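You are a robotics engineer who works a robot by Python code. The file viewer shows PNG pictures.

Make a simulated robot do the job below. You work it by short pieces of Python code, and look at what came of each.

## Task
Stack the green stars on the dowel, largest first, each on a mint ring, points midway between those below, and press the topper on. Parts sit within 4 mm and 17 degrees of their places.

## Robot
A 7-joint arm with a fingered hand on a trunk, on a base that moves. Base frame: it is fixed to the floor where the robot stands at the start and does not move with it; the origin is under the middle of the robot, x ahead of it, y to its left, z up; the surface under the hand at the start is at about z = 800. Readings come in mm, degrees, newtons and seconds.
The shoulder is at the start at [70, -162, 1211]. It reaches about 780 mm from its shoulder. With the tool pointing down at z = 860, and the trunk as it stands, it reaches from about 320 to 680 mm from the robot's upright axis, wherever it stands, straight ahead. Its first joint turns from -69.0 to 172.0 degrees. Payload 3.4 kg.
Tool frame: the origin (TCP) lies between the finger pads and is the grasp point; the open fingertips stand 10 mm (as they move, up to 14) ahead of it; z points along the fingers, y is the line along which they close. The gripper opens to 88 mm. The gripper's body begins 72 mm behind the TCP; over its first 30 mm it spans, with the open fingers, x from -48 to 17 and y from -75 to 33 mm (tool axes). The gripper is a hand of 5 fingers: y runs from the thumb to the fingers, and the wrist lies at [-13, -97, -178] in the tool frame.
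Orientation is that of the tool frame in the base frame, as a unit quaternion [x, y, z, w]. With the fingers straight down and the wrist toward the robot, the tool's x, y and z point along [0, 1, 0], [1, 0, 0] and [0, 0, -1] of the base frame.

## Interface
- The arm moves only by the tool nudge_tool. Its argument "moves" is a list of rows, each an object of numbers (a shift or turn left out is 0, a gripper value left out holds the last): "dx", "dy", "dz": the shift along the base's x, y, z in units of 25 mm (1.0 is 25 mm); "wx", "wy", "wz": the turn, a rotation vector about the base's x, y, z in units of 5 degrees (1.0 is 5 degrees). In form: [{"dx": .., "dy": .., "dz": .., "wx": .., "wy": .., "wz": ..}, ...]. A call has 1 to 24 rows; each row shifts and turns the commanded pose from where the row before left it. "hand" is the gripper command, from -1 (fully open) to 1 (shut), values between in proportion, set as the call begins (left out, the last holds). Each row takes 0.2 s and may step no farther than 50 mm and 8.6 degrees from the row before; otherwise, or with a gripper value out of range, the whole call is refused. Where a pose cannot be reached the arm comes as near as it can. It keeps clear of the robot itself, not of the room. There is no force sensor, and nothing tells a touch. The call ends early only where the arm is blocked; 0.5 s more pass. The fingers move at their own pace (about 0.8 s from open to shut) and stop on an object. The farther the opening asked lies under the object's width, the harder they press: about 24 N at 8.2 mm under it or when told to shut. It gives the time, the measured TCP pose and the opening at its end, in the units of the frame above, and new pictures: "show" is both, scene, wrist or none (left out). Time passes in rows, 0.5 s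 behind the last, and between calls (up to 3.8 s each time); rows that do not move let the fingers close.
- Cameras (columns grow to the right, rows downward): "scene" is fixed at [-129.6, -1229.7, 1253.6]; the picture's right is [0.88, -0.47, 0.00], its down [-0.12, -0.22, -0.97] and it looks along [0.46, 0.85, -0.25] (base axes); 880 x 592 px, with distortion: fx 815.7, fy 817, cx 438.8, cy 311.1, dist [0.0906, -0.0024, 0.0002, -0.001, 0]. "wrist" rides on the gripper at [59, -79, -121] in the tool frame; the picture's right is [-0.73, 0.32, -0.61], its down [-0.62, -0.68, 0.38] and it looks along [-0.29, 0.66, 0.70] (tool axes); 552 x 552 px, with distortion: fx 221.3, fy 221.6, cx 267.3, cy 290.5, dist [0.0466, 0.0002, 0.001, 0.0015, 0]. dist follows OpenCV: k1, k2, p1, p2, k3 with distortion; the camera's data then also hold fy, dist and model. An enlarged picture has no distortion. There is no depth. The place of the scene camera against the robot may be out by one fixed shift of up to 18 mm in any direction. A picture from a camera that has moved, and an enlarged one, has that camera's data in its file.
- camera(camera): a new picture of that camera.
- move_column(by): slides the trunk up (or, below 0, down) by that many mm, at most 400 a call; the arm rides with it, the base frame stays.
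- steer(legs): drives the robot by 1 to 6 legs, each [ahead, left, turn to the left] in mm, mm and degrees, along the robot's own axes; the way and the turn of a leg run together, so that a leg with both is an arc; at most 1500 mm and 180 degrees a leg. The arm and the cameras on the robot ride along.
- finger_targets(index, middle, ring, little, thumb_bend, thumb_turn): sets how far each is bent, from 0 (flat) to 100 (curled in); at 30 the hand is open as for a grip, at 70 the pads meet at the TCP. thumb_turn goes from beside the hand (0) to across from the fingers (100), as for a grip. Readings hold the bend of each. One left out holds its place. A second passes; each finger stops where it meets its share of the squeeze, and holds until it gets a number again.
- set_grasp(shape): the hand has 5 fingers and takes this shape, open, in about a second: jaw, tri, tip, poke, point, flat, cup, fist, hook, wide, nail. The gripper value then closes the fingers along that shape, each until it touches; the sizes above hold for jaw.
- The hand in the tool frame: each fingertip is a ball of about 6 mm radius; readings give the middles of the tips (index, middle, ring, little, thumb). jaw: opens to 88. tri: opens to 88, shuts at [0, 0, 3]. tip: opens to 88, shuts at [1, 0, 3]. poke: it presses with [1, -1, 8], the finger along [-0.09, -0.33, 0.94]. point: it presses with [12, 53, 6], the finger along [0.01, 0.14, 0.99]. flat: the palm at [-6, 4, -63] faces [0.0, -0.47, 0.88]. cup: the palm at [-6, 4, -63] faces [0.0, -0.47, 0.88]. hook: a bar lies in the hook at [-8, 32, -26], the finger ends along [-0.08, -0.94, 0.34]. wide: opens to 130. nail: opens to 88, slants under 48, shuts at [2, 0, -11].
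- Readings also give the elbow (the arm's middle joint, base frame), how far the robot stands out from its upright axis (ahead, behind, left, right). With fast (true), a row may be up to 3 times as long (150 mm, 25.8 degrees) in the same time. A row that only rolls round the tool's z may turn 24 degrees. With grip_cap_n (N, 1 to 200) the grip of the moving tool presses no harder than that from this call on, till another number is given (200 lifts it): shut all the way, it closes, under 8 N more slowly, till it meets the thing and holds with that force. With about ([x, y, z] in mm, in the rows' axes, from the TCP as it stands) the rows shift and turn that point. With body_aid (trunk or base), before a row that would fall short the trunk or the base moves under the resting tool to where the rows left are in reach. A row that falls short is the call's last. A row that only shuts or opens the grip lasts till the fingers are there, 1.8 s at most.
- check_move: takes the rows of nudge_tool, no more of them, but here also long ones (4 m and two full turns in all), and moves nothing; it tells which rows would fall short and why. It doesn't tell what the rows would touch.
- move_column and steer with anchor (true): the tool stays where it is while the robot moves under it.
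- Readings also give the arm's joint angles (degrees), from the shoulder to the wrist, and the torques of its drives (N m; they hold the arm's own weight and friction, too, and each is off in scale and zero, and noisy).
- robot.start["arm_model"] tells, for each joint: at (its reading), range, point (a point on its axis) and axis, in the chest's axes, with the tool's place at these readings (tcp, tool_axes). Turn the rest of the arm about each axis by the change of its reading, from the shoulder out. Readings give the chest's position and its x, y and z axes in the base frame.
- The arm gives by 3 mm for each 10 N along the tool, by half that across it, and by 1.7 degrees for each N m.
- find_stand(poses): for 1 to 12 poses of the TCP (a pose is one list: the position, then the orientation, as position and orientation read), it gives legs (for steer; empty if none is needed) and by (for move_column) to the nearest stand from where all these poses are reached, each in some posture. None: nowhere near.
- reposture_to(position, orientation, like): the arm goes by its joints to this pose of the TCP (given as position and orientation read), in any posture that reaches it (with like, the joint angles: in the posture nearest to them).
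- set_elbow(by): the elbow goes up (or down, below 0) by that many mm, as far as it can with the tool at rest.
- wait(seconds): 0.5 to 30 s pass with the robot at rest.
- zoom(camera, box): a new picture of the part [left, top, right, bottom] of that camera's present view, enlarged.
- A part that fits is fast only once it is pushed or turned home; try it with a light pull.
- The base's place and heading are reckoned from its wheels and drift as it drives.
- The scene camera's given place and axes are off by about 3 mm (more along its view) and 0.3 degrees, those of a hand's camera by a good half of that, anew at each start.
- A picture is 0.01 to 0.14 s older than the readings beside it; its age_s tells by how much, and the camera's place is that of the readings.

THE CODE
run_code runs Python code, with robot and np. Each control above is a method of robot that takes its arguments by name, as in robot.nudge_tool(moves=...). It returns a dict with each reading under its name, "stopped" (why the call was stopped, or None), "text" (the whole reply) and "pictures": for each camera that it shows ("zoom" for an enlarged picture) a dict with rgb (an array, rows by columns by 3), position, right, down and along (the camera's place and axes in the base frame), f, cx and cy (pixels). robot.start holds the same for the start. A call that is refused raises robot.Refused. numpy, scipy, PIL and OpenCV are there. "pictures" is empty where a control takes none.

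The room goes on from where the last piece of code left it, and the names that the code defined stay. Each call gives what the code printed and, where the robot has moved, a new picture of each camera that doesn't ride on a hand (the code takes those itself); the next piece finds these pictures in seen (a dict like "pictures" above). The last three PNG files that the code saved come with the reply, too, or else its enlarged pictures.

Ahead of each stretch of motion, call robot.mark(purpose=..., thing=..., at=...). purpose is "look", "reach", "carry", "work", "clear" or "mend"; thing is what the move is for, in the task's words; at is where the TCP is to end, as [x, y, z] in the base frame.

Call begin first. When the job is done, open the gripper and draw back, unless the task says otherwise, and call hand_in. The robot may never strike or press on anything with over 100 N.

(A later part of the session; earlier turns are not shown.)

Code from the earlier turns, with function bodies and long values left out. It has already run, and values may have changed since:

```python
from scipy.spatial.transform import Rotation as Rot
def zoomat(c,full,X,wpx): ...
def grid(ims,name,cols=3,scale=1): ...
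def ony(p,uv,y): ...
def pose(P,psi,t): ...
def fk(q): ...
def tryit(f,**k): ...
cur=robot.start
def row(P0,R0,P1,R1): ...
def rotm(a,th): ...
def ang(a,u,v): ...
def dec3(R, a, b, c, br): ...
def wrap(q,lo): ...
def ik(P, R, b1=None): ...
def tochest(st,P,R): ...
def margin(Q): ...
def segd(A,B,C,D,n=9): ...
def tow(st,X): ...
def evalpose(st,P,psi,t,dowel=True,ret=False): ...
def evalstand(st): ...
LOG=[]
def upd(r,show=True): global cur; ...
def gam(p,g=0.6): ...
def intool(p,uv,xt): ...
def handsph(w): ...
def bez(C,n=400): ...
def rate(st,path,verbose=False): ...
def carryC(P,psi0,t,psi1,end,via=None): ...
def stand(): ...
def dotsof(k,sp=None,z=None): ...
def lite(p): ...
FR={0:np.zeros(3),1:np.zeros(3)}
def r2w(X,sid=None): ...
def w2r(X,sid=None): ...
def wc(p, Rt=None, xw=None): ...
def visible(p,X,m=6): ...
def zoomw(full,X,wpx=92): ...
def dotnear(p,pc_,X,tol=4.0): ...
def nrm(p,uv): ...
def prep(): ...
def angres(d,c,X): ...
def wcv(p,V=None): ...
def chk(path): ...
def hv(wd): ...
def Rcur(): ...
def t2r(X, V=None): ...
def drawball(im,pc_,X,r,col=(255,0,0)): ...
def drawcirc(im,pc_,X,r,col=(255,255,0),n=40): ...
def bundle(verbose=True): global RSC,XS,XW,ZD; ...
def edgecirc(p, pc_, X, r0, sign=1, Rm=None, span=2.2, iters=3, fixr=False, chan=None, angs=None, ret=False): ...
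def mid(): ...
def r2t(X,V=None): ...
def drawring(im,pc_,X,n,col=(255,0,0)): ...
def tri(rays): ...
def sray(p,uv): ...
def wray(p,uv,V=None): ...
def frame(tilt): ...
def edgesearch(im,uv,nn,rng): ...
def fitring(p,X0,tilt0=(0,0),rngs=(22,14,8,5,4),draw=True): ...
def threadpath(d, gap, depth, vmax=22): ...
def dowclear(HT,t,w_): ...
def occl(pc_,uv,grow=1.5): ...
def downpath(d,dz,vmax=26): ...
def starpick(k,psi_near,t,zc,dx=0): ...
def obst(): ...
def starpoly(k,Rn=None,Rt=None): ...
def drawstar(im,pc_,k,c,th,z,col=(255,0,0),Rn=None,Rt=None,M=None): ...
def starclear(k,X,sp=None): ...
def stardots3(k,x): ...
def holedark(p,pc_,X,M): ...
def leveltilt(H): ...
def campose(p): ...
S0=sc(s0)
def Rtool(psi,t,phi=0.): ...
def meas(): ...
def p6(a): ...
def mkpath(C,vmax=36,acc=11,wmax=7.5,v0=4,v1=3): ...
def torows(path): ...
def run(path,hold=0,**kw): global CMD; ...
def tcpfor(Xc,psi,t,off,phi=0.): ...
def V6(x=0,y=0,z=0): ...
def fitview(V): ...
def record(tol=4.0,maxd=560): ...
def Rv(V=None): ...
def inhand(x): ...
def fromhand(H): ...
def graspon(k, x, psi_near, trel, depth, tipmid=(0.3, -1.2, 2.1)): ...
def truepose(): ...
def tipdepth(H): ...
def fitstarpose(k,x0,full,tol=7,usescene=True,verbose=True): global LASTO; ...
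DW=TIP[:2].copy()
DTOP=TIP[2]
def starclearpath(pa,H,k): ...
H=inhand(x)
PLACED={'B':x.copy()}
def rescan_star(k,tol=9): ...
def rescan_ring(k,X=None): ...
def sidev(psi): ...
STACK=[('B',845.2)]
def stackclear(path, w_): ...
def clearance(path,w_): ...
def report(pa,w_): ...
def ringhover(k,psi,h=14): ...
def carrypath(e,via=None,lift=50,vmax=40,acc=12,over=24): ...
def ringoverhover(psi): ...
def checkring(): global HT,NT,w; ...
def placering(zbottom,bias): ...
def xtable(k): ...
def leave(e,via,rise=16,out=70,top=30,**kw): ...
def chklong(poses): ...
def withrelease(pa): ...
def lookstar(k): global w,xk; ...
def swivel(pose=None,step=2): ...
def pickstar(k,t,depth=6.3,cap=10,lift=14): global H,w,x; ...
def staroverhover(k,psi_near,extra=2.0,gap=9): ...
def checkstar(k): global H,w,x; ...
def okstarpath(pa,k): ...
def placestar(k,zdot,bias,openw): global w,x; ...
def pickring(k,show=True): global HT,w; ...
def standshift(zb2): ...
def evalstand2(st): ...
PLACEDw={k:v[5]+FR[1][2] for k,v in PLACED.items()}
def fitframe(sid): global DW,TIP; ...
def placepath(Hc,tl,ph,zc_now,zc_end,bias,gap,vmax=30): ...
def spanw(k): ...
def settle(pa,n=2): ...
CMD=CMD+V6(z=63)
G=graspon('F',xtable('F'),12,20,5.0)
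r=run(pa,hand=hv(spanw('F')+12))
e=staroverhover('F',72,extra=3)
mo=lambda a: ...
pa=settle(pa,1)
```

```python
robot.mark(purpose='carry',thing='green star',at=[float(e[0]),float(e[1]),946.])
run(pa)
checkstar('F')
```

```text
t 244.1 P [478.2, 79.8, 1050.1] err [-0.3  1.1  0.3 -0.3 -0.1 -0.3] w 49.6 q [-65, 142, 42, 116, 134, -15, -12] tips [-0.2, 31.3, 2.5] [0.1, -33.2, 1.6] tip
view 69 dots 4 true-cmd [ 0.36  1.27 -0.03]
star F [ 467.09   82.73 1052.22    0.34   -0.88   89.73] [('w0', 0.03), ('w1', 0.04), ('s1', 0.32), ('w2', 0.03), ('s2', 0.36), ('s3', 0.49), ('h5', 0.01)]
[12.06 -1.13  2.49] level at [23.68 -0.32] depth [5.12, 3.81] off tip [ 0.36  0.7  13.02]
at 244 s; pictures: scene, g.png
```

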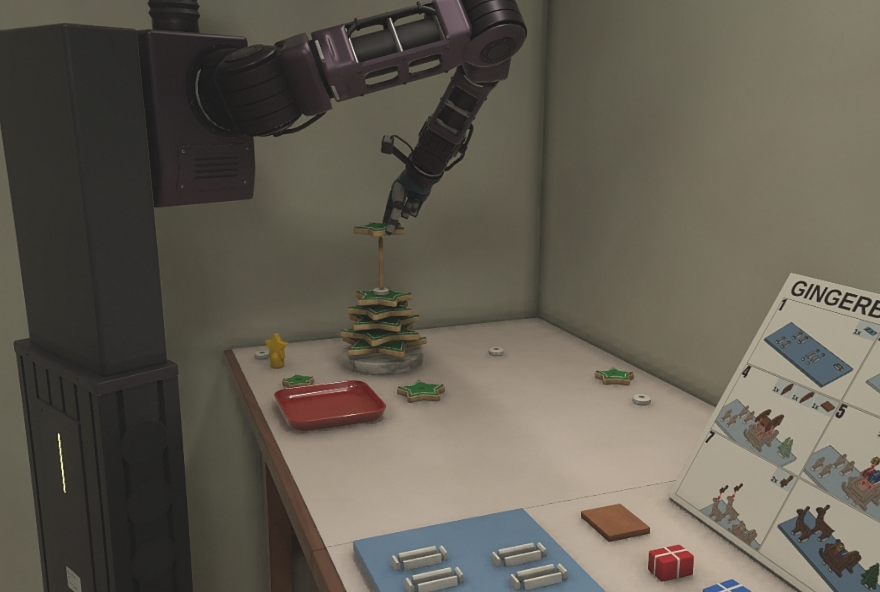

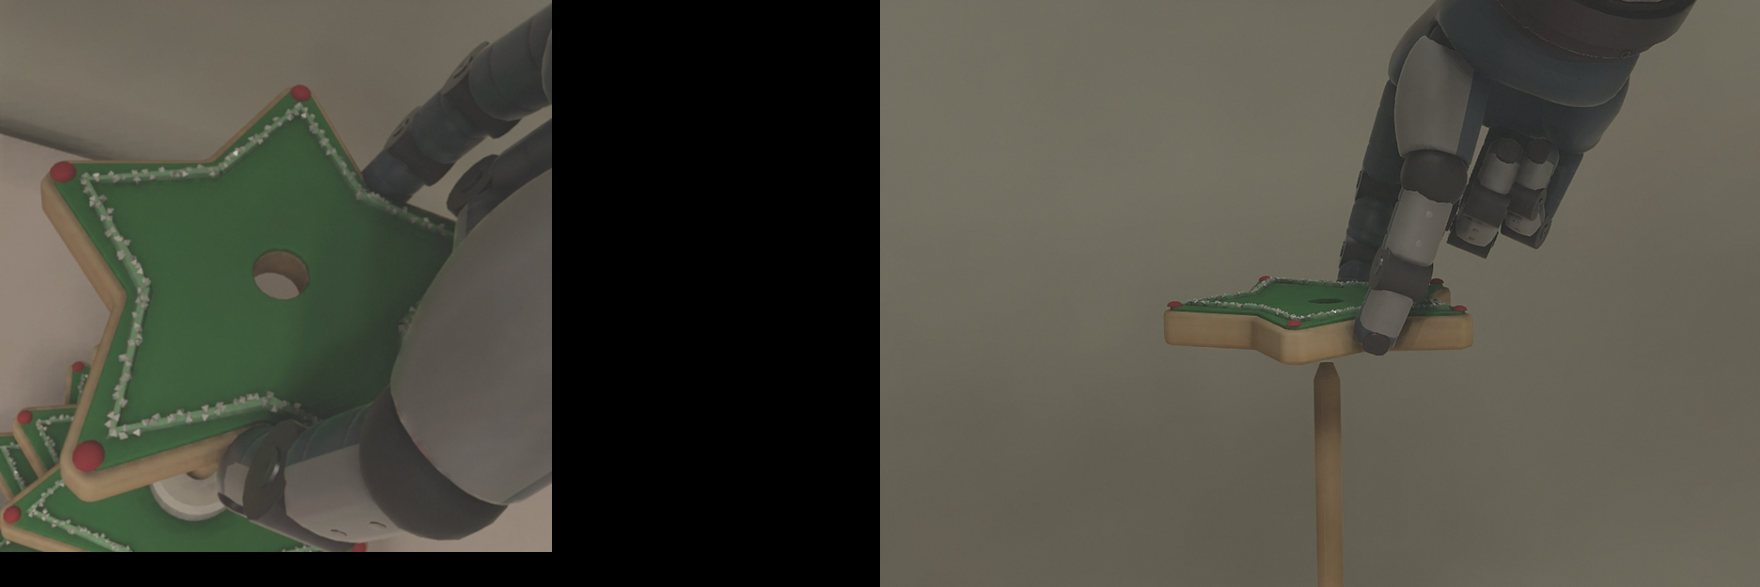

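```python
placestar('F',950.5,[0.8,0.8,0.6],spanw('F')+16)
PLACEDw['F']=PLACED['F'][5]+FR[2][2]; print(STACK,{k:round(v[5]%72,1) for k,v in PLACED.items()})
```

```text
13 [-0.7 -0.1 -3.   0.   0.6  0.4] row 7, 8, 9, 10, 11, 12 (row 7: joint 1, 2, 5 at its end (1 is at the shoulder); short by 15.0 mm and 0.0 degrees; another posture of the arm reaches the last pose; with body_aid the robot looks for a place from which the rows are in reach)
t 246.0 P [478.3, 77.5, 1019.1] err [ 0.5 -1.  71.8  0.3 -0.6  0.1] w 49.6 q [-66, 146, 36, 114, 159, -10, -39] tips [-0.2, 31.3, 2.5] [0.1, -33.2, 1.6] tip
view 70 dots 4 true-cmd [ 1.32 -0.54 71.22]
star F [ 467.27   80.88 1020.77   -0.18   -0.68   90.47] [('w0', 0.01), ('s0', 0.55), ('w1', 0.03), ('s1', 0.04), ('w2', 0.04), ('s2', 0.12), ('s3', 0.08), ('h5', 0.12)]
Traceback (most recent call last):
  File "code101", line 1, in <module>
    placestar('F',950.5,[0.8,0.8,0.6],spanw('F')+16)
    ~~~~~~~~~^^^^^^^^^^^^^^^^^^^^^^^^^^^^^^^^^^^^^^^
  File "code67", line 8, in placestar
    assert abs(x[2]-zdot)<2.5 and np.linalg.norm(x[:2]-DW)<3.5
           ^^^^^^^^^^^^^^^^^^^^^^^^^^^^^^^^^^^^^^^^^^^^^^^^^^^
AssertionError
at 246 s; pictures: scene, 2168_zoom.png, 2169_zoom.png, 2170_zoom.png
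```

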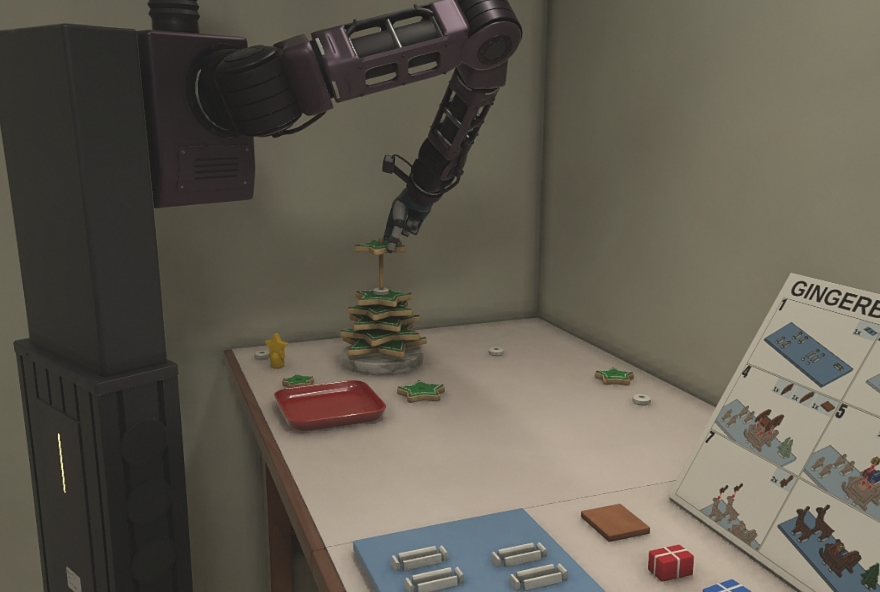

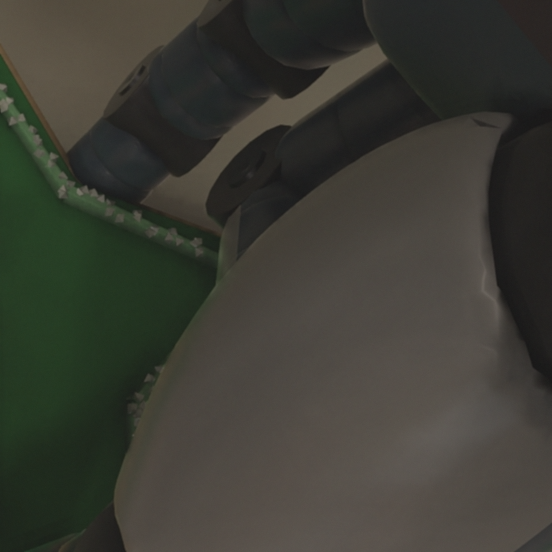

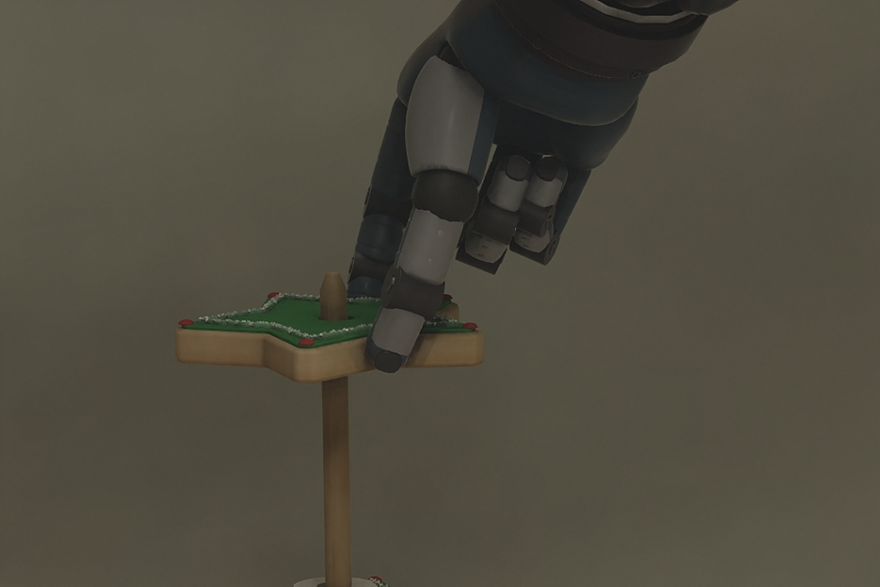

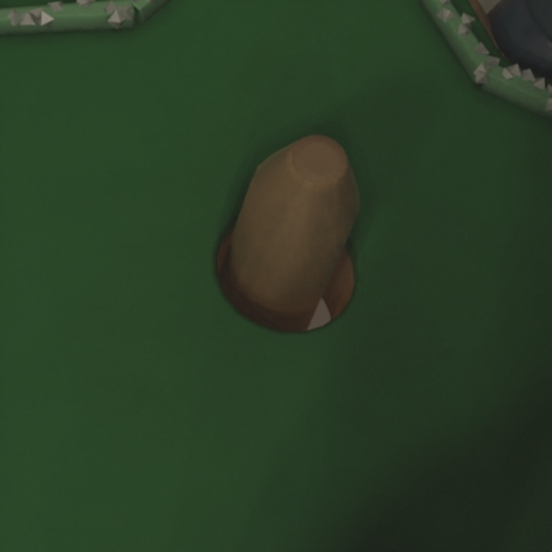

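```python
print(cur['text'])
print(CMD, meas())
am=robot.start['arm_model']; print(am)
for i,l in enumerate(LOG):
    if i==0 or abs(l['chest position'][2]-LOG[i-1]['chest position'][2])>3: print(i,l['time'],l['chest position'],l['position'],LOG[i-1]['position'] if i else None, LOG[i-1]['time'] if i else None)
print([ (np.round(l['joint angles']).astype(int).tolist()) for l in LOG[-14:]])
print(tryit(robot.check_move,moves=[dict(dz=0)])['text'])
print(tryit(robot.check_move,moves=[dict(dz=-0.2)])['text'])
print(tryit(robot.check_move,moves=[dict(dz=-1.4),dict(dz=-1.4)])['text'])
```

```text
time: 246.0
position: [478.3, 77.5, 1019.1]
orientation: [0.154, 0.968, 0.028, -0.198]
gripper_width: 49.6
shape: tip
bend: [47.0, 100.0, 100.0, 100.0, 48.0, 100.0]
fingertips: [[-0.2, 31.3, 2.5], [-7.0, -1.9, -48.6], [-21.1, -3.4, -55.2], [-30.9, -4.0, -60.4], [0.1, -33.2, 1.6]]
joint angles: [-66.5, 146.4, 35.7, 113.9, 159.3, -9.8, -39.2]
joint torques: [13.16, 2.11, 4.22, 0.02, 0.01, 0.09, 0.19]
elbow: [487.8, -227.2, 1359.6]
out of reach, approached as far as the arm can: row 7 (row 7: joint 1, 2, 5 at its end (1 is at the shoulder); short by 16.0 mm and 1.0 degrees)
joints allow a turn about the tool's z of: [0.0, 0.0]
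trunk travel left (down, up): [-761.0, 179.0]
robot x, y, heading: [81.8, -18.4, 17.4]
stands out: [482.0, 261.0, 261.0, 394.0]
chest position: [80.8, -18.5, 1273.5]
chest axes: [[0.954, 0.2998, -0.0009], [-0.2998, 0.954, 0.0014], [0.0012, -0.001, 1.0]]
[477.81377842  78.54143925 947.32489282  71.73565547  23.68402762   0.32095709] [ 478.3          77.5        1019.1          72.00017276   23.05881565    0.38795674]
{'at': [-18.5, 144.83, -14.5, 122.5, 53.24, -7.93, 89.77], 'range': [[-66.0, 170.0], [-23.0, 147.0], [-147.0, 147.0], [2.0, 144.0], [-164.0, 164.0], [-81.0, 81.0], [-172.0, 172.0]], 'point': [[69.6, -92.7, 0.2], [69.6, -159.3, 0.3], [93.6, -212.5, 72.3], [174.5, -342.6, 227.5], [244.0, -348.3, 173.3], [349.9, -324.3, 32.9], [383.0, -324.5, -11.0]], 'axis': [[0.0, -1.0, 0.002], [-0.9484, 0.0006, 0.317], [0.2591, -0.5745, 0.7764], [0.4143, 0.7922, 0.448], [0.5966, 0.1353, -0.791], [0.7986, -0.0026, 0.6019], [0.6019, -0.0027, -0.7986]], 'slides': [False, False, False, False, False, False, False], 'tcp': [446.8, -312.3, -144.9], 'tool_axes': [[0.0005, 1.0, -0.003], [1.0, -0.0005, 0.0001], [0.0001, -0.003, -1.0]]}
0 0.9 [1.3, -3.0, 1210.7] [447.2, -316.1, 1063.6] None None
47 113.0 [56.4, -110.3, 1211.9] [469.7, 77.1, 875.8] [466.9, 77.6, 1050.7] 109.7
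54 142.3 [56.4, -111.2, 1209.9] [616.0, 29.6, 881.4] [479.3, 68.4, 884.7] 136.1
60 161.1 [82.0, -17.6, 1209.4] [468.2, 83.4, 896.1] [489.8, 73.7, 1053.5] 157.3
78 220.4 [82.2, -18.5, 1214.1] [640.0, 158.9, 823.1] [476.4, 71.0, 926.4] 217.3
81 224.2 [83.1, -17.9, 1274.4] [638.1, 160.4, 872.3] [637.6, 161.0, 811.7] 222.9
87 244.1 [81.5, -18.3, 1273.3] [478.2, 79.8, 1050.1] [503.6, -368.9, 810.5] 239.2
[[82, 52, -80, 137, 60, -66, 78], [62, 53, -87, 130, 37, -51, 78], [62, 53, -87, 130, 37, -51, 78], [61, 20, -84, 56, 95, -34, -4], [61, 20, -85, 54, 97, -33, -6], [61, 20, -85, 54, 97, -33, -6], [61, 20, -85, 54, 97, -33, -6], [79, 51, -91, 124, 77, -44, 37], [65, 47, -96, 114, 64, -34, 34], [-36, 56, 15, 79, 110, -36, -39], [-32, 54, 13, 75, 110, -37, -42], [-32, 54, 13, 75, 110, -37, -42], [-65, 142, 42, 116, 134, -15, -12], [-66, 146, 36, 114, 159, -10, -39]]
every row is in reach
fingertips at the last pose, as now bent (base frame): [[486.0, 107.0, 1015.0], [502.0, 67.0, 1060.0], [516.0, 62.0, 1060.0], [526.0, 57.0, 1061.0], [467.0, 46.0, 1016.0]]
would fall short: row 1 (row 1: joint 1, 2, 5 at its end (1 is at the shoulder); short by 4.0 mm and 0.0 degrees; another posture of the arm reaches the last pose; with body_aid the robot looks for a place from which the rows are in reach)
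fingertips at the last pose, as now bent (base frame): [[486.0, 107.0, 1010.0], [502.0, 67.0, 1055.0], [516.0, 62.0, 1055.0], [526.0, 57.0, 1056.0], [467.0, 46.0, 1011.0]]
would fall short: row 1, 2 (row 1: joint 1, 2, 5 at its end (1 is at the shoulder); short by 34.0 mm and 0.0 degrees; another posture of the arm reaches the last pose; with body_aid the robot looks for a place from which the rows are in reach)
fingertips at the last pose, as now bent (base frame): [[486.0, 107.0, 945.0], [502.0, 67.0, 990.0], [516.0, 62.0, 990.0], [526.0, 57.0, 991.0], [467.0, 46.0, 946.0]]
at 246 s; pictures: scene
```

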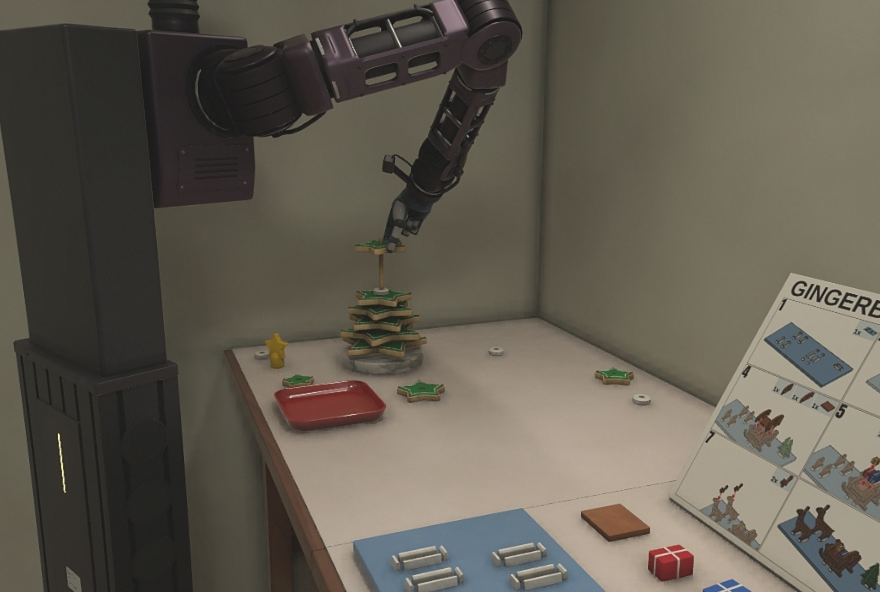

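```python
CMD=meas().copy()
robot.mark(purpose='carry',thing='green star',at=[478.3,77.5,949.1])
r=robot.move_column(by=-70); upd(r); CMD=meas().copy()
w=record(); x=fitstarpose('F',fromhand(H),w,tol=4)
p=zoomw(w,x[:3],160); s=zoomat('scene',S0,r2w(x[:3]),147)
grid([gam(p,0.8),gam(s,0.8)],'g.png',2)
```

```text
stopped: None | P [477.0, 78.5, 949.0] w 50.1 q [-66.2, 146.8, 35.3, 114.0, 161.5, -9.6, -41.2] elb [487.2, -221.1, 1289.3] t 247.5
view 71 dots 2 true-cmd [ 1.07 -0.1  -0.51]
star F [465.87  81.39 951.11  -0.5   -0.81  89.71] [('w0', 0.03), ('s0', 0.2), ('w1', 0.05), ('s1', 0.57), ('w2', 0.04), ('s2', 0.4), ('s3', 0.47), ('h5', 0.07)]
at 247 s; pictures: scene, g.png
```

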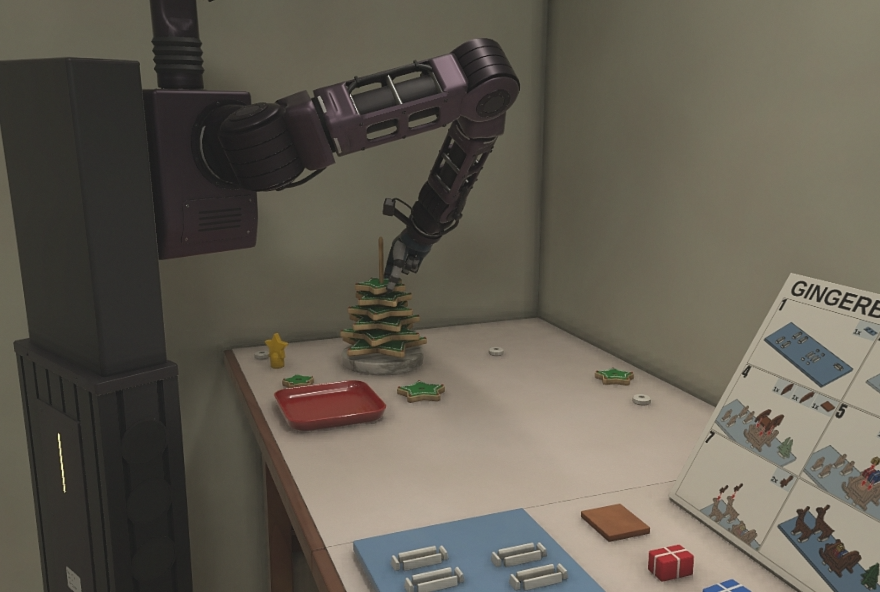

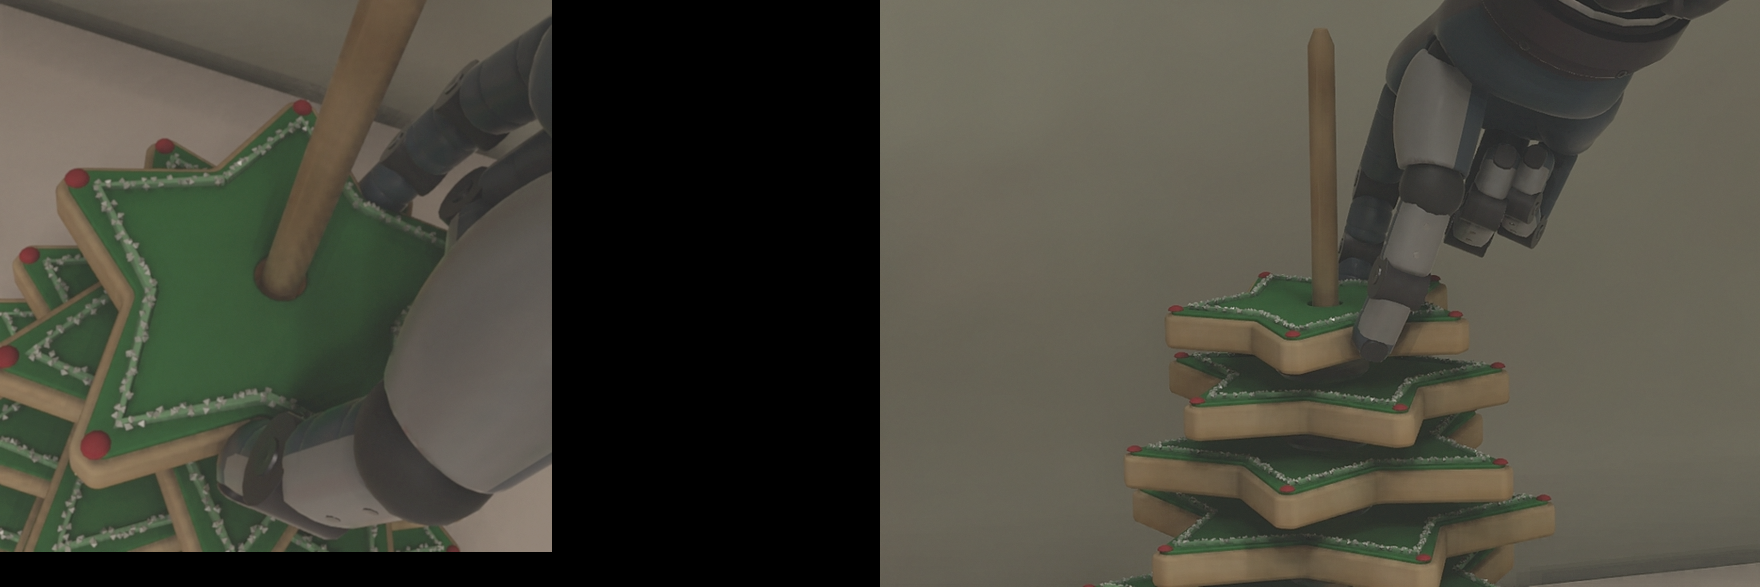

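```python
robot.mark(purpose='clear',thing='green star',at=[float(a) for a in (CMD[:3]+sidev(CMD[3])*70+[0,0,30])])
run([CMD],hold=1,hand=hv(spanw('F')+16))
k='F'
w=record(); x=fitstarpose(k,x,w,tol=4); PLACED[k]=x.copy(); print('turn from the one below',round((x[5]-PLACED[STACK[-1][0]][5])%72,1),'pitch',round(x[2]-STACK[-1][1],2)); STACK.append((k,float(x[2])))
PLACEDw['F']=PLACED['F'][5]+FR[2][2]
p=zoomw(w,x[:3],160); s=zoomat('scene',S0,r2w(x[:3]),147)
grid([gam(p,0.8),gam(s,0.8)],'g.png',2)
```

```text
t 248.8 P [477.1, 78.5, 948.6] err [ 0.1  0.  -0.4  0.   0.   0. ] w 72.6 q [-66, 147, 35, 114, 162, -10, -41] tips [0.8, 43.8, 2.3] [0.0, -43.0, 3.5] tip
view 72 dots 2 true-cmd [ 1.17 -0.1  -0.92]
star F [466.07  81.21 950.42  -0.07  -0.21  89.59] [('w0', 0.04), ('s0', 0.12), ('w1', 0.05), ('s1', 0.49), ('w2', 0.04), ('s2', 0.36), ('s3', 0.43), ('h5', 0.05)]
turn from the one below 36.0 pitch 20.93
at 249 s; pictures: scene, g.png
```

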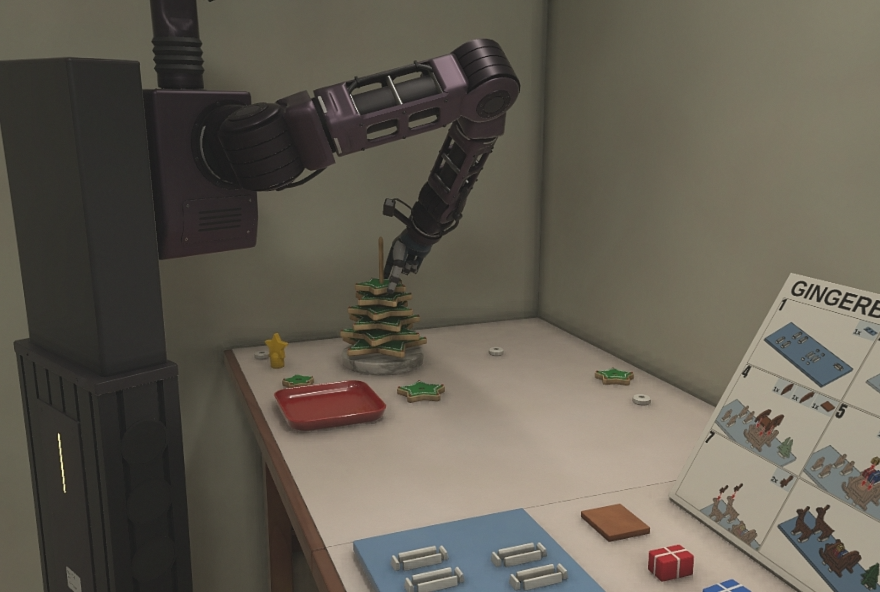

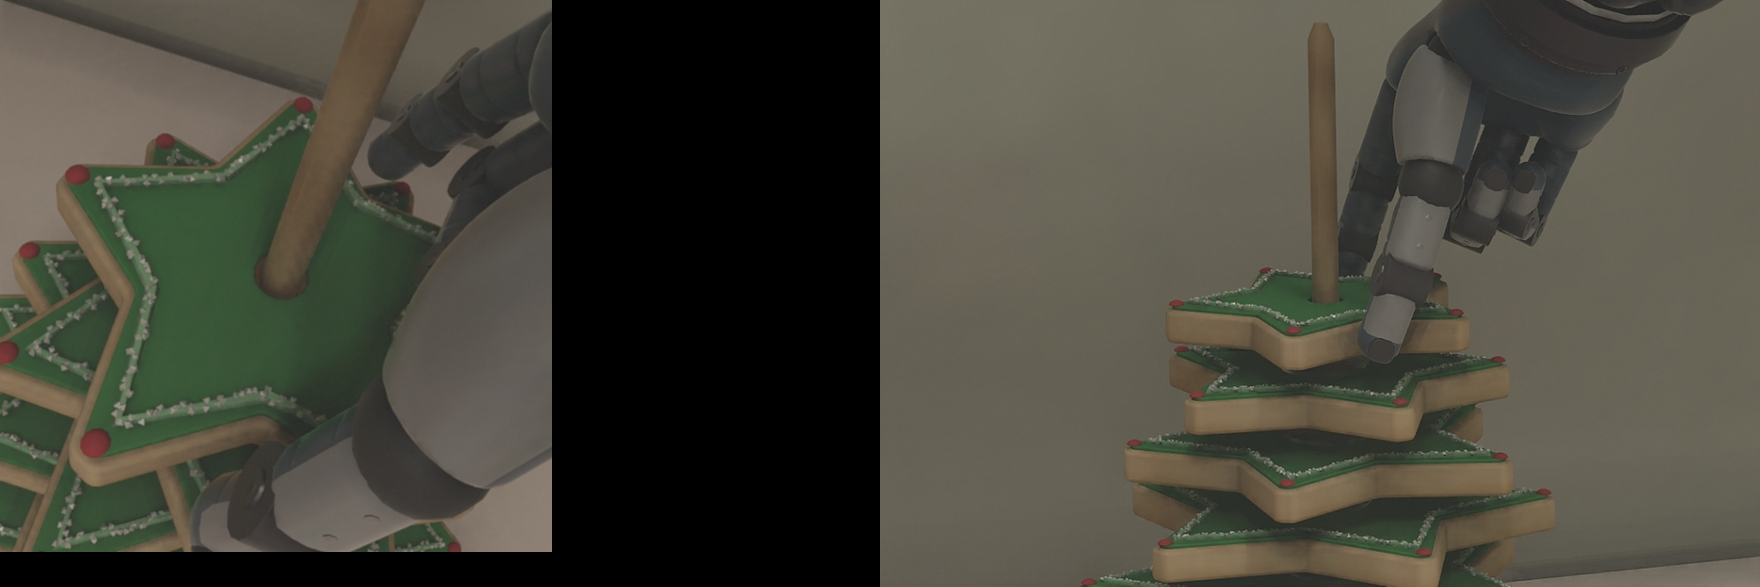

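```python
st=stand(); print(st)
for zc in (1204,1240,1274,1300,1330):
    o=evalstand2((st[0],st[1],st[2],zc)); print(zc,{k:(round(v[0]),round(v[1])) for k,v in o.items() if k in('G','H','I','r4','r6','r1','top','d36','d72','d108')})
def swiv2(pose,zc,step=2):
    st=stand(); p,R,M,o_=tochest((st[0],st[1],st[2],zc),pose[:3],Rtool(*pose[3:])); Q,E,Wc=ik(p,R); ok=(Q[:,4]>0)
    for q,e_ in list(zip(Q[ok],E[ok]))[::step]: print('  ',q.round(),(M@e_+o_).round())
print('now'); swiv2(CMD,st[3])
for P in ([560,50,1040,60,22,0],[660,25,900,40,22,0],ringhover('r4',30)):
    print(P); swiv2(np.array(P,float),1284)
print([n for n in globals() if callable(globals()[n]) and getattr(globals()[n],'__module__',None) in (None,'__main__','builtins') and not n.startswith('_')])
```

```text
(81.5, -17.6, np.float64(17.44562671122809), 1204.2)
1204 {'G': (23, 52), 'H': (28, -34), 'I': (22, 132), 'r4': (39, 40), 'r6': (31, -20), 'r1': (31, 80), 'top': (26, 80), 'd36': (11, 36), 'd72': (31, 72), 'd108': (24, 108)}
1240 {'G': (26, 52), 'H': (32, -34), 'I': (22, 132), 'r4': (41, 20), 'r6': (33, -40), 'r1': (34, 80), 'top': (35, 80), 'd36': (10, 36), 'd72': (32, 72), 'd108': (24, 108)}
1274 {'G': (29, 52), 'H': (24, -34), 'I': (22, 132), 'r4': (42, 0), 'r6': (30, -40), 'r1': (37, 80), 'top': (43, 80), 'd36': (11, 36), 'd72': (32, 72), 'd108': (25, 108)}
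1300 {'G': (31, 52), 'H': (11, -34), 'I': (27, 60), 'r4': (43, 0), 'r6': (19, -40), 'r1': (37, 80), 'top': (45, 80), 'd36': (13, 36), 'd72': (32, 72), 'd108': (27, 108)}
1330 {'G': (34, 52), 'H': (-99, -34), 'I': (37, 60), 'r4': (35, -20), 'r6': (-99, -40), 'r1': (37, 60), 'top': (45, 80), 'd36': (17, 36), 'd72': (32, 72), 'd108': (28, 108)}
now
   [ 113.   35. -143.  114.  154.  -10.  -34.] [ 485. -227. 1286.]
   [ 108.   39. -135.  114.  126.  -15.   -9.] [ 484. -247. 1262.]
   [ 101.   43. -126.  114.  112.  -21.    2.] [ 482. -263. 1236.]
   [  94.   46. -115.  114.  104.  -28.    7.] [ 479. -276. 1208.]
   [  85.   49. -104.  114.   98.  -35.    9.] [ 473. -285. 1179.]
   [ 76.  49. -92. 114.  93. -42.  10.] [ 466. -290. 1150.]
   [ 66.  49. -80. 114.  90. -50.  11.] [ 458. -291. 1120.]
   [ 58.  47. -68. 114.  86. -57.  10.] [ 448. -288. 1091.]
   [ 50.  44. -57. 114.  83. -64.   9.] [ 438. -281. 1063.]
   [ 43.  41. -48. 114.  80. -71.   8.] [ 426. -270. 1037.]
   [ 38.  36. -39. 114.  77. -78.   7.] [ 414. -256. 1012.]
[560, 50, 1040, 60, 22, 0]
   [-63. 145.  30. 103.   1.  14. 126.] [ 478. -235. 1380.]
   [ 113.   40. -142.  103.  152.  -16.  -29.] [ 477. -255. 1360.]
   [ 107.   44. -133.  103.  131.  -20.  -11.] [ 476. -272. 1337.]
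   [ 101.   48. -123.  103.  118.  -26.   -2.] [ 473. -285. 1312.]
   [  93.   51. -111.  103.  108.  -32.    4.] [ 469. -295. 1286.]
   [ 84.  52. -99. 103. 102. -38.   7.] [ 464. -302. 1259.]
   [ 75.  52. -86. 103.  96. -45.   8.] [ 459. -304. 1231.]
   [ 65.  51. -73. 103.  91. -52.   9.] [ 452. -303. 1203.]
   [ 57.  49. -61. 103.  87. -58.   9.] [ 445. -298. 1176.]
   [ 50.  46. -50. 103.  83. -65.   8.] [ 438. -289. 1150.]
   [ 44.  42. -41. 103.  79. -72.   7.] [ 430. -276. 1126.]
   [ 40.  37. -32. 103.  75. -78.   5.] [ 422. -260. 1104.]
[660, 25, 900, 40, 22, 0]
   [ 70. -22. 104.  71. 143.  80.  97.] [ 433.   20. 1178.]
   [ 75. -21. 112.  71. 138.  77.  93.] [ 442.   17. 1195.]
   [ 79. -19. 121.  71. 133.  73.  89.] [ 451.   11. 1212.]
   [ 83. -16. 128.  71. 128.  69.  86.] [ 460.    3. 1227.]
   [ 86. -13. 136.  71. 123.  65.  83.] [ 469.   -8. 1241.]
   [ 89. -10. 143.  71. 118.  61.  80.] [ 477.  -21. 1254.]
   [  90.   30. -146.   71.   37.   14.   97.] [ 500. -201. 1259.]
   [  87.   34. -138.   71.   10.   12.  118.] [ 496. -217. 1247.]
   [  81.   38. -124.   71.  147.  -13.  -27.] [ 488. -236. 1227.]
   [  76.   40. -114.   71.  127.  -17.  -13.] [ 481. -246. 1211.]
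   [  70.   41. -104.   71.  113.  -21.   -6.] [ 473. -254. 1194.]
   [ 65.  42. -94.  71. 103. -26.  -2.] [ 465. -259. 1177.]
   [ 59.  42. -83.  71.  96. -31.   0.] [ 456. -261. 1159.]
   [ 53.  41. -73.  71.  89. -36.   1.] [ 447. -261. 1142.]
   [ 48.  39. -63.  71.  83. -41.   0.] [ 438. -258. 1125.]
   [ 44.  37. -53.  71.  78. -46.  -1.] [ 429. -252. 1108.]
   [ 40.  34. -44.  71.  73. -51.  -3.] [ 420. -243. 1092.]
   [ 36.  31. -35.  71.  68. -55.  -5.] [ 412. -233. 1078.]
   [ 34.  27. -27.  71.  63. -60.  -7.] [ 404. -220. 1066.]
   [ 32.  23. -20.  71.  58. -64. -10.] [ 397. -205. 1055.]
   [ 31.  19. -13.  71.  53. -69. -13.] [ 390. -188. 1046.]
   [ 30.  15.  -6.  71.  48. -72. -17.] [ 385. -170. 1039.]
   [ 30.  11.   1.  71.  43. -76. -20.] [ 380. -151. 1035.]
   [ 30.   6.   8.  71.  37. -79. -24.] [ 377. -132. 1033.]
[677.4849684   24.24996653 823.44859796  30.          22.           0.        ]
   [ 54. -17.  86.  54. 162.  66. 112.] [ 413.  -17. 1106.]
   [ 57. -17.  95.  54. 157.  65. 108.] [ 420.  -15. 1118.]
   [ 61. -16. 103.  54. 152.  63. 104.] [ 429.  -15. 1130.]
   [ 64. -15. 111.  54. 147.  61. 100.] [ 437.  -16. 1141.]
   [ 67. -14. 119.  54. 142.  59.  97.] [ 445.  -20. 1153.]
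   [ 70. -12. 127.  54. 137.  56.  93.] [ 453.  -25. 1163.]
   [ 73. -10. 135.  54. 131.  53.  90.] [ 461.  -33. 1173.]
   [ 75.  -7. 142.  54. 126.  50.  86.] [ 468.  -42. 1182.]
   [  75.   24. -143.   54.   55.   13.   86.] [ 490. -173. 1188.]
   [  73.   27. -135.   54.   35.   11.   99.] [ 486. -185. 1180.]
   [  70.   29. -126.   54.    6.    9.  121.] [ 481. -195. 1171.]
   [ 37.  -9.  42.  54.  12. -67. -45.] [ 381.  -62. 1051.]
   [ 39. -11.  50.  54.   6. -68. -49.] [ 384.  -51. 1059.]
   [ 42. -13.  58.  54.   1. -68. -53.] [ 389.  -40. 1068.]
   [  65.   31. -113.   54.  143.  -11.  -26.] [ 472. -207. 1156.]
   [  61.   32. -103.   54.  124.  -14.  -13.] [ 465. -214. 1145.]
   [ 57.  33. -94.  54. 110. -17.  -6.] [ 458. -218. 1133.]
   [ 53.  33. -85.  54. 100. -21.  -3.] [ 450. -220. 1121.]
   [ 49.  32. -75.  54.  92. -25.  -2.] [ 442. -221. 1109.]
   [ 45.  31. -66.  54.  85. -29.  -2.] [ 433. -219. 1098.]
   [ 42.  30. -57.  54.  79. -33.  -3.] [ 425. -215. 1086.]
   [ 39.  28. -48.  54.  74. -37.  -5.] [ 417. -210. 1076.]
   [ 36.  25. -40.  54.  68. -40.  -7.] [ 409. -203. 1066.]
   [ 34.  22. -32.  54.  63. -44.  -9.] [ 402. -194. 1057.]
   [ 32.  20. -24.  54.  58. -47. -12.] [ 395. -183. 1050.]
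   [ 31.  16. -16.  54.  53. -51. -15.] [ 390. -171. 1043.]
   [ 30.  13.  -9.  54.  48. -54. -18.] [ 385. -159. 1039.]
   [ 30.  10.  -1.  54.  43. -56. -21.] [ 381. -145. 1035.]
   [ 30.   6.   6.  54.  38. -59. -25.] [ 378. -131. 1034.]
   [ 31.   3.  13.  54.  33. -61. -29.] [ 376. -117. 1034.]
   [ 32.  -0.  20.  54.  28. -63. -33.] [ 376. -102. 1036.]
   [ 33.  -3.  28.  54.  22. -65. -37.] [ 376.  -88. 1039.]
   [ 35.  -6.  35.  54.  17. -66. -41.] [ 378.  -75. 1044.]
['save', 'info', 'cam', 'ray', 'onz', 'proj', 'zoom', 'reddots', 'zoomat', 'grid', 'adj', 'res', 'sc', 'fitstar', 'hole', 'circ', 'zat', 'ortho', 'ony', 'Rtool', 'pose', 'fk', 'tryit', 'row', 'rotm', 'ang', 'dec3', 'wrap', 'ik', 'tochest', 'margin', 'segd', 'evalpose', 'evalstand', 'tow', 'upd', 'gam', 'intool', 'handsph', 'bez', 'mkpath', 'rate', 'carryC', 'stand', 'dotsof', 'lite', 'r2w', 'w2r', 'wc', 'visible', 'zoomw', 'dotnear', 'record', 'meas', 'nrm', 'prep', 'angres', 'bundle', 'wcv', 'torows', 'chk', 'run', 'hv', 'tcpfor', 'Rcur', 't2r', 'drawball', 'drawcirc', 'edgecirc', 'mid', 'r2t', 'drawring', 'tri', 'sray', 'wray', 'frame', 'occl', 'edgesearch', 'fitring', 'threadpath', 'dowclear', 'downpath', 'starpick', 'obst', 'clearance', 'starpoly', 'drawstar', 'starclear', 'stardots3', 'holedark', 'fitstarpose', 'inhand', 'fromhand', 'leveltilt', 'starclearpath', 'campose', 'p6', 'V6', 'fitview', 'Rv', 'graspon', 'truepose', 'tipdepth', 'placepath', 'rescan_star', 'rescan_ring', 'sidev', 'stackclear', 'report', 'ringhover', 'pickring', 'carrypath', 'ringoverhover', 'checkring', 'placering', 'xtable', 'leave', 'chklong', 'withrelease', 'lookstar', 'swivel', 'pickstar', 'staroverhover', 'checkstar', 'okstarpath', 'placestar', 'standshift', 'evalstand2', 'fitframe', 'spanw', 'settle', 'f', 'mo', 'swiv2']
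at 249 s; pictures: none, as the robot has not moved
```

```python
def sub(pa,n):
    idx=np.unique(np.round(np.linspace(0,len(pa)-1,n+1)).astype(int)); return [pa[i] for i in idx]
dn=lambda psi,z:np.r_[DW+sidev(psi)[:2]*3,z,psi,22,0]
for k,psi in (('r4',30),('r4',0),('r6',-20),('r6',-40),('r6',0)):
    e=ringhover(k,psi); mo=lambda a:CMD[3:]+(e[3:]-CMD[3:])*a
    pa=leave(e,[np.r_[CMD[:2]*0.3+e[:2]*0.7,930,mo(0.7)]],rise=20,top=45)
    print(k,psi,'go:',chk(pa))
    back=[e-V6(z=14),np.r_[e[:2]*0.6+DW*0.4,1000,(psi*0.5+55*0.5),22,0],dn(55,1070),dn(55,950),dn(55,860)]
    print('    all:',chklong(sub(pa,10)+back))
```

```text
r4 30 go: row 6, 7, 8, 9, 10, 11, 12, 13 (row 6: joint 1, 5 at its end (1 is at the shoulder); short by 11.0 mm and 2.0 degrees; another posture of the arm reaches the last pose; with body_aid the robot looks for a place from which the rows are in reach)
    all: row 5, 6, 7, 8, 9, 10, 11, 12, 15 (row 5: joint 1, 5 at its end (1 is at the shoulder); short by 11.0 mm and 2.0 degrees; another posture of the arm reaches the last pose; with body_aid the robot looks for a place from which the rows are in reach)
r4 0 go: row 10, 11, 12, 13, 14, 15, 16 (row 10: joint 1, 2, 5 at its end (1 is at the shoulder); short by 20.0 mm and 7.0 degrees; another posture of the arm reaches the last pose; with body_aid the robot looks for a place from which the rows are in reach)
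    all: row 6, 7, 8, 9, 10, 11, 12, 13, 14, 15 (row 6: joint 1, 2, 5 at its end (1 is at the shoulder); short by 19.0 mm and 7.0 degrees; another posture of the arm reaches the last pose; with body_aid the robot looks for a place from which the rows are in reach)
r6 -20 go: row 15, 16, 17, 18, 19 (row 15: joint 1 at its end (1 is at the shoulder); short by 19.0 mm and 3.0 degrees; another posture of the arm reaches the last pose; with body_aid the robot looks for a place from which the rows are in reach)
    all: row 8, 9, 10, 11, 12, 13, 15 (row 8: joint 1 at its end (1 is at the shoulder); short by 20.0 mm and 4.0 degrees; another posture of the arm reaches the last pose; with body_aid the robot looks for a place from which the rows are in reach)
r6 -40 go: row 17, 18, 19, 20, 21 (row 17: joint 1, 5 at its end (1 is at the shoulder); short by 6.0 mm and 1.0 degrees; another posture of the arm reaches the last pose; with body_aid the robot looks for a place from which the rows are in reach)
    all: row 8, 9, 10, 11, 12, 13, 15 (row 8: joint 1, 5 at its end (1 is at the shoulder); short by 6.0 mm and 1.0 degrees; another posture of the arm reaches the last pose; with body_aid the robot looks for a place from which the rows are in reach)
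r6 0 go: row 13, 14, 15, 16, 17, 18, 19 (row 13: joint 1, 5 at its end (1 is at the shoulder); short by 36.0 mm and 5.0 degrees; another posture of the arm reaches the last pose; with body_aid the robot looks for a place from which the rows are in reach)
    all: row 7, 8, 9, 10, 11, 12, 15 (row 7: joint 1, 5 at its end (1 is at the shoulder); short by 35.0 mm and 5.0 degrees; another posture of the arm reaches the last pose; with body_aid the robot looks for a place from which the rows are in reach)
at 249 s; pictures: scene
```

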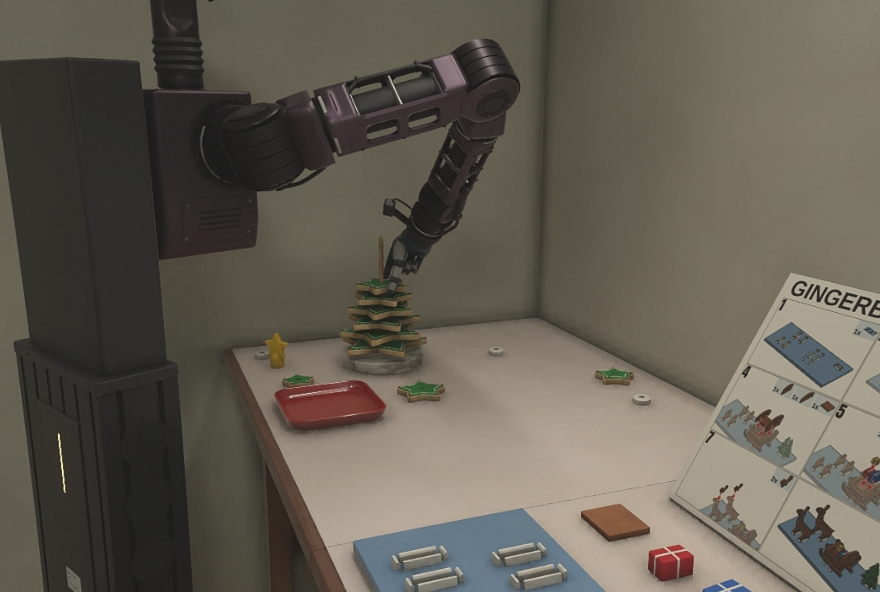

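```python
print(fk(np.array(cur['joint angles'])))
```

```text
(array([ 406.85546478,  -25.68946004, -255.15201729]), array([[-0.75078645,  0.57744683, -0.3207504 ],
       [ 0.53490184,  0.81638803,  0.21770193],
       [ 0.38756803, -0.00812375, -0.92181021]]), [array([ 69.6, -92.7,   0.2]), array([  69.57540534, -159.2999782 ,    0.31089883]), array([ 140.59352892, -209.94428018,   31.64491867]), array([ 323.84270302, -314.45670556,   86.91473985]), array([ 372.29345523, -267.80387921,   29.67473283]), array([ 417.47623047, -150.22160559,  -95.36884258]), array([ 422.44916021, -113.66003634, -136.12889194])])
at 249 s; pictures: none, as the robot has not moved
```

```python
def sols(pose,zc):
    st=stand(); p,R,M,o_=tochest((st[0],st[1],st[2],zc),pose[:3],Rtool(*pose[3:])); Q,E,Wc=ik(p,R); return Q,E@M.T+o_
def swing(q0,q1,zc,verbose=False):
    st=stand(); M=Rot.from_euler('z',st[2],degrees=True).as_matrix(); o=np.array([st[0],st[1],zc]); S=handsph(60); T=[];ymin=[];zmin=[];dw=[];El=[]
    for a in np.linspace(0,1,21):
        p,R,pts=fk(q0+(q1-q0)*a); p=M@p+o; R=M@R; T.append(p); X=p+S[:,:3]@R.T
        ymin.append((X[:,1]-S[:,3]).min()); zmin.append((X[:,2]-S[:,3]).min()); dw.append((np.hypot(np.linalg.norm(X[:,:2]-DW,axis=1),np.maximum(0,X[:,2]-DTOP))-S[:,3]).min()); El.append(M@pts[3]+o)
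    T=np.array(T); dev=segd(T,T,T[0],T[-1]) if 0 else np.linalg.norm(np.cross(T-T[0],(T[-1]-T[0])/np.linalg.norm(T[-1]-T[0])),axis=1)
    if verbose:
        for t_,e_,y_,z_ in list(zip(T,El,ymin,zmin))[::2]: print('   ',t_.round(),e_.round(),round(y_),round(z_))
    return dev.max(),min(ymin),min(zmin),min(dw)
for zc in (1204,):
  for P0 in ([560,20,1010,66,22,0],[580,-60,1020,55,22,0],[600,-140,1020,40,22,0],[520,-120,1030,50,22,0]):
    Q,E=sols(np.array(P0,float),zc); ok=(Q[:,1]>92)&(Q[:,4]>0)&(Q[:,5]<0); print(P0,ok.sum(),Q[ok][[0,-1]].round() if ok.any() else None)
    if not ok.any(): continue
    q0=Q[ok][np.argmin(Q[ok][:,1])]
    for k,psi in (('r6',-20),('r4',30)):
        e=ringhover(k,psi,h=80); Q1,E1=sols(e,zc); ok1=(Q1[:,1]<80)&(Q1[:,1]>15)&(Q1[:,4]>20)&(Q1[:,5]<0)&(Q1[:,2]<20)
        for q1 in Q1[ok1][::8]: print('    ',k,q1.round(),np.round(swing(q0,q1,zc)))
```

```text
[560, 20, 1010, 66, 22, 0] 3 [[-59. 135.  37. 103. 156. -28. -36.]
 [-65. 131.  46. 103. 142. -32. -25.]]
     r6 [ 100.   66. -143.   72.   81.  -10.   69.] [ 148. -485.  829.  103.]
     r6 [ 53.  72. -72.  72.  70. -30.  54.] [ 149. -472.  879.  103.]
     r6 [ 24.  59. -18.  72.  56. -48.  40.] [ 154. -466.  879.  103.]
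     r6 [ 22.  42.  11.  72.  41. -63.  24.] [ 189. -487.  879.  103.]
     r4 [ 100.   35. -144.   83.  160.   -4.  -19.] [ 276. -425.  833.  103.]
     r4 [  79.   46. -105.   83.   86.  -25.   33.] [ 301. -423.  849.  103.]
     r4 [ 52.  43. -60.  83.  70. -47.  25.] [ 301. -418.  857.  103.]
     r4 [ 36.  29. -25.  83.  54. -67.  12.] [ 314. -426.  851.  103.]
[580, -60, 1020, 55, 22, 0] 6 [[-46. 128.  21. 105. 163. -28. -41.]
 [-62. 115.  48. 105. 130. -38. -15.]]
     r6 [ 100.   66. -143.   72.   81.  -10.   69.] [ 103. -451.  825.  166.]
     r6 [ 53.  72. -72.  72.  70. -30.  54.] [ 111. -454.  878.  166.]
     r6 [ 24.  59. -18.  72.  56. -48.  40.] [ 126. -460.  879.  166.]
     r6 [ 22.  42.  11.  72.  41. -63.  24.] [ 164. -484.  879.  166.]
     r4 [ 100.   35. -144.   83.  160.   -4.  -19.] [ 171. -403.  839.  111.]
     r4 [  79.   46. -105.   83.   86.  -25.   33.] [ 208. -406.  849.  139.]
     r4 [ 52.  43. -60.  83.  70. -47.  25.] [ 220. -410.  856.  139.]
     r4 [ 36.  29. -25.  83.  54. -67.  12.] [ 240. -425.  848.  139.]
[600, -140, 1020, 40, 22, 0] 8 [[-34. 120.   6. 104. 160. -27. -36.]
 [-63. 101.  53. 104. 118. -43.  -5.]]
     r6 [ 100.   66. -143.   72.   81.  -10.   69.] [  91. -425.  821.  247.]
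     r6 [ 53.  72. -72.  72.  70. -30.  54.] [  80. -441.  876.  247.]
     r6 [ 24.  59. -18.  72.  56. -48.  40.] [ 108. -460.  879.  247.]
     r6 [ 22.  42.  11.  72.  41. -63.  24.] [ 150. -488.  879.  247.]
     r4 [ 100.   35. -144.   83.  160.   -4.  -19.] [ 101. -400.  844.   93.]
     r4 [  79.   46. -105.   83.   86.  -25.   33.] [ 137. -404.  848.  139.]
     r4 [ 52.  43. -60.  83.  70. -47.  25.] [ 154. -414.  852.  139.]
     r4 [ 36.  29. -25.  83.  54. -67.  12.] [ 180. -435.  841.  139.]
[520, -120, 1030, 50, 22, 0] 9 [[-20. 120.  -6. 120. 159. -25. -40.]
 [-40.  95.  33. 120. 114. -46.  -3.]]
     r6 [ 100.   66. -143.   72.   81.  -10.   69.] [  91. -390.  830.  182.]
     r6 [ 53.  72. -72.  72.  70. -30.  54.] [  23. -399.  878.  182.]
     r6 [ 24.  59. -18.  72.  56. -48.  40.] [  55. -418.  879.  182.]
     r6 [ 22.  42.  11.  72.  41. -63.  24.] [  95. -440.  879.  182.]
     r4 [ 100.   35. -144.   83.  160.   -4.  -19.] [ 118. -336.  858.   62.]
     r4 [  79.   46. -105.   83.   86.  -25.   33.] [  82. -343.  867.  138.]
     r4 [ 52.  43. -60.  83.  70. -47.  25.] [ 110. -354.  872.  139.]
     r4 [ 36.  29. -25.  83.  54. -67.  12.] [ 138. -370.  868.  139.]
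at 249 s; pictures: none, as the robot has not moved
```

```python
sv=sidev(CMD[3])
A=np.array([565,-25,1000,60,22,0.])
pa0=mkpath([CMD,CMD+V6(*(sv*25+[0,0,12])),CMD+V6(*(sv*75+[0,0,35])),A],v0=3)
print(len(pa0),chk(pa0),clearance(pa0+V6(z=76),72)[::4].round())
Q,E=sols(A+V6(z=76),1280); ok=(Q[:,1]>92)&(Q[:,4]>0)&(Q[:,5]<0); print(Q[ok].round())
e=ringhover('r6',-20,h=64); Q1,E1=sols(e,1280); ok1=(Q1[:,1]<80)&(Q1[:,1]>15)&(Q1[:,4]>20)&(Q1[:,5]<0)&(Q1[:,2]<20)
for q1,e1 in list(zip(Q1[ok1],E1[ok1]))[::3]: print(q1.round(),e1.round(),[np.round(swing(q0,q1,1280)).astype(int).tolist() for q0 in Q[ok][[0,-1]]])
```

```text
9 every row is in reach [ 18.  25.  41.  57.  80. 100. 116. 126. 131.]
[[-54. 131.  27. 106. 161. -25. -42.]
 [-56. 128.  32. 106. 153. -27. -35.]
 [-59. 126.  37. 106. 145. -28. -28.]
 [-62. 123.  42. 106. 138. -31. -23.]
 [-66. 121.  48. 106. 132. -33. -18.]]
[  74.   58. -128.   56.  143.   -1.    9.] [ 433. -338. 1214.] [[182, -509, 828, 135], [147, -488, 823, 135]]
[  65.   61. -110.   56.   93.   -7.   48.] [ 419. -348. 1199.] [[190, -509, 846, 135], [161, -491, 842, 135]]
[ 55.  62. -90.  56.  84. -13.  47.] [ 407. -354. 1182.] [[190, -505, 859, 135], [168, -491, 856, 135]]
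[ 44.  61. -70.  56.  77. -19.  43.] [ 395. -355. 1163.] [[189, -500, 863, 135], [174, -491, 863, 135]]
[ 35.  58. -51.  56.  71. -25.  39.] [ 385. -353. 1143.] [[190, -496, 863, 135], [181, -492, 863, 135]]
[ 29.  54. -35.  56.  65. -30.  34.] [ 377. -346. 1123.] [[194, -495, 863, 135], [192, -495, 863, 135]]
[ 25.  50. -21.  56.  59. -36.  28.] [ 371. -335. 1105.] [[202, -496, 863, 135], [205, -501, 863, 135]]
[ 23.  45.  -9.  56.  53. -41.  23.] [ 367. -321. 1088.] [[213, -500, 863, 135], [221, -508, 863, 135]]
[ 23.  40.   2.  56.  46. -45.  17.] [ 367. -304. 1073.] [[228, -505, 863, 135], [240, -517, 863, 135]]
[ 23.  35.  13.  56.  40. -49.  11.] [ 369. -284. 1062.] [[247, -513, 863, 135], [261, -527, 863, 135]]
at 249 s; pictures: scene
```

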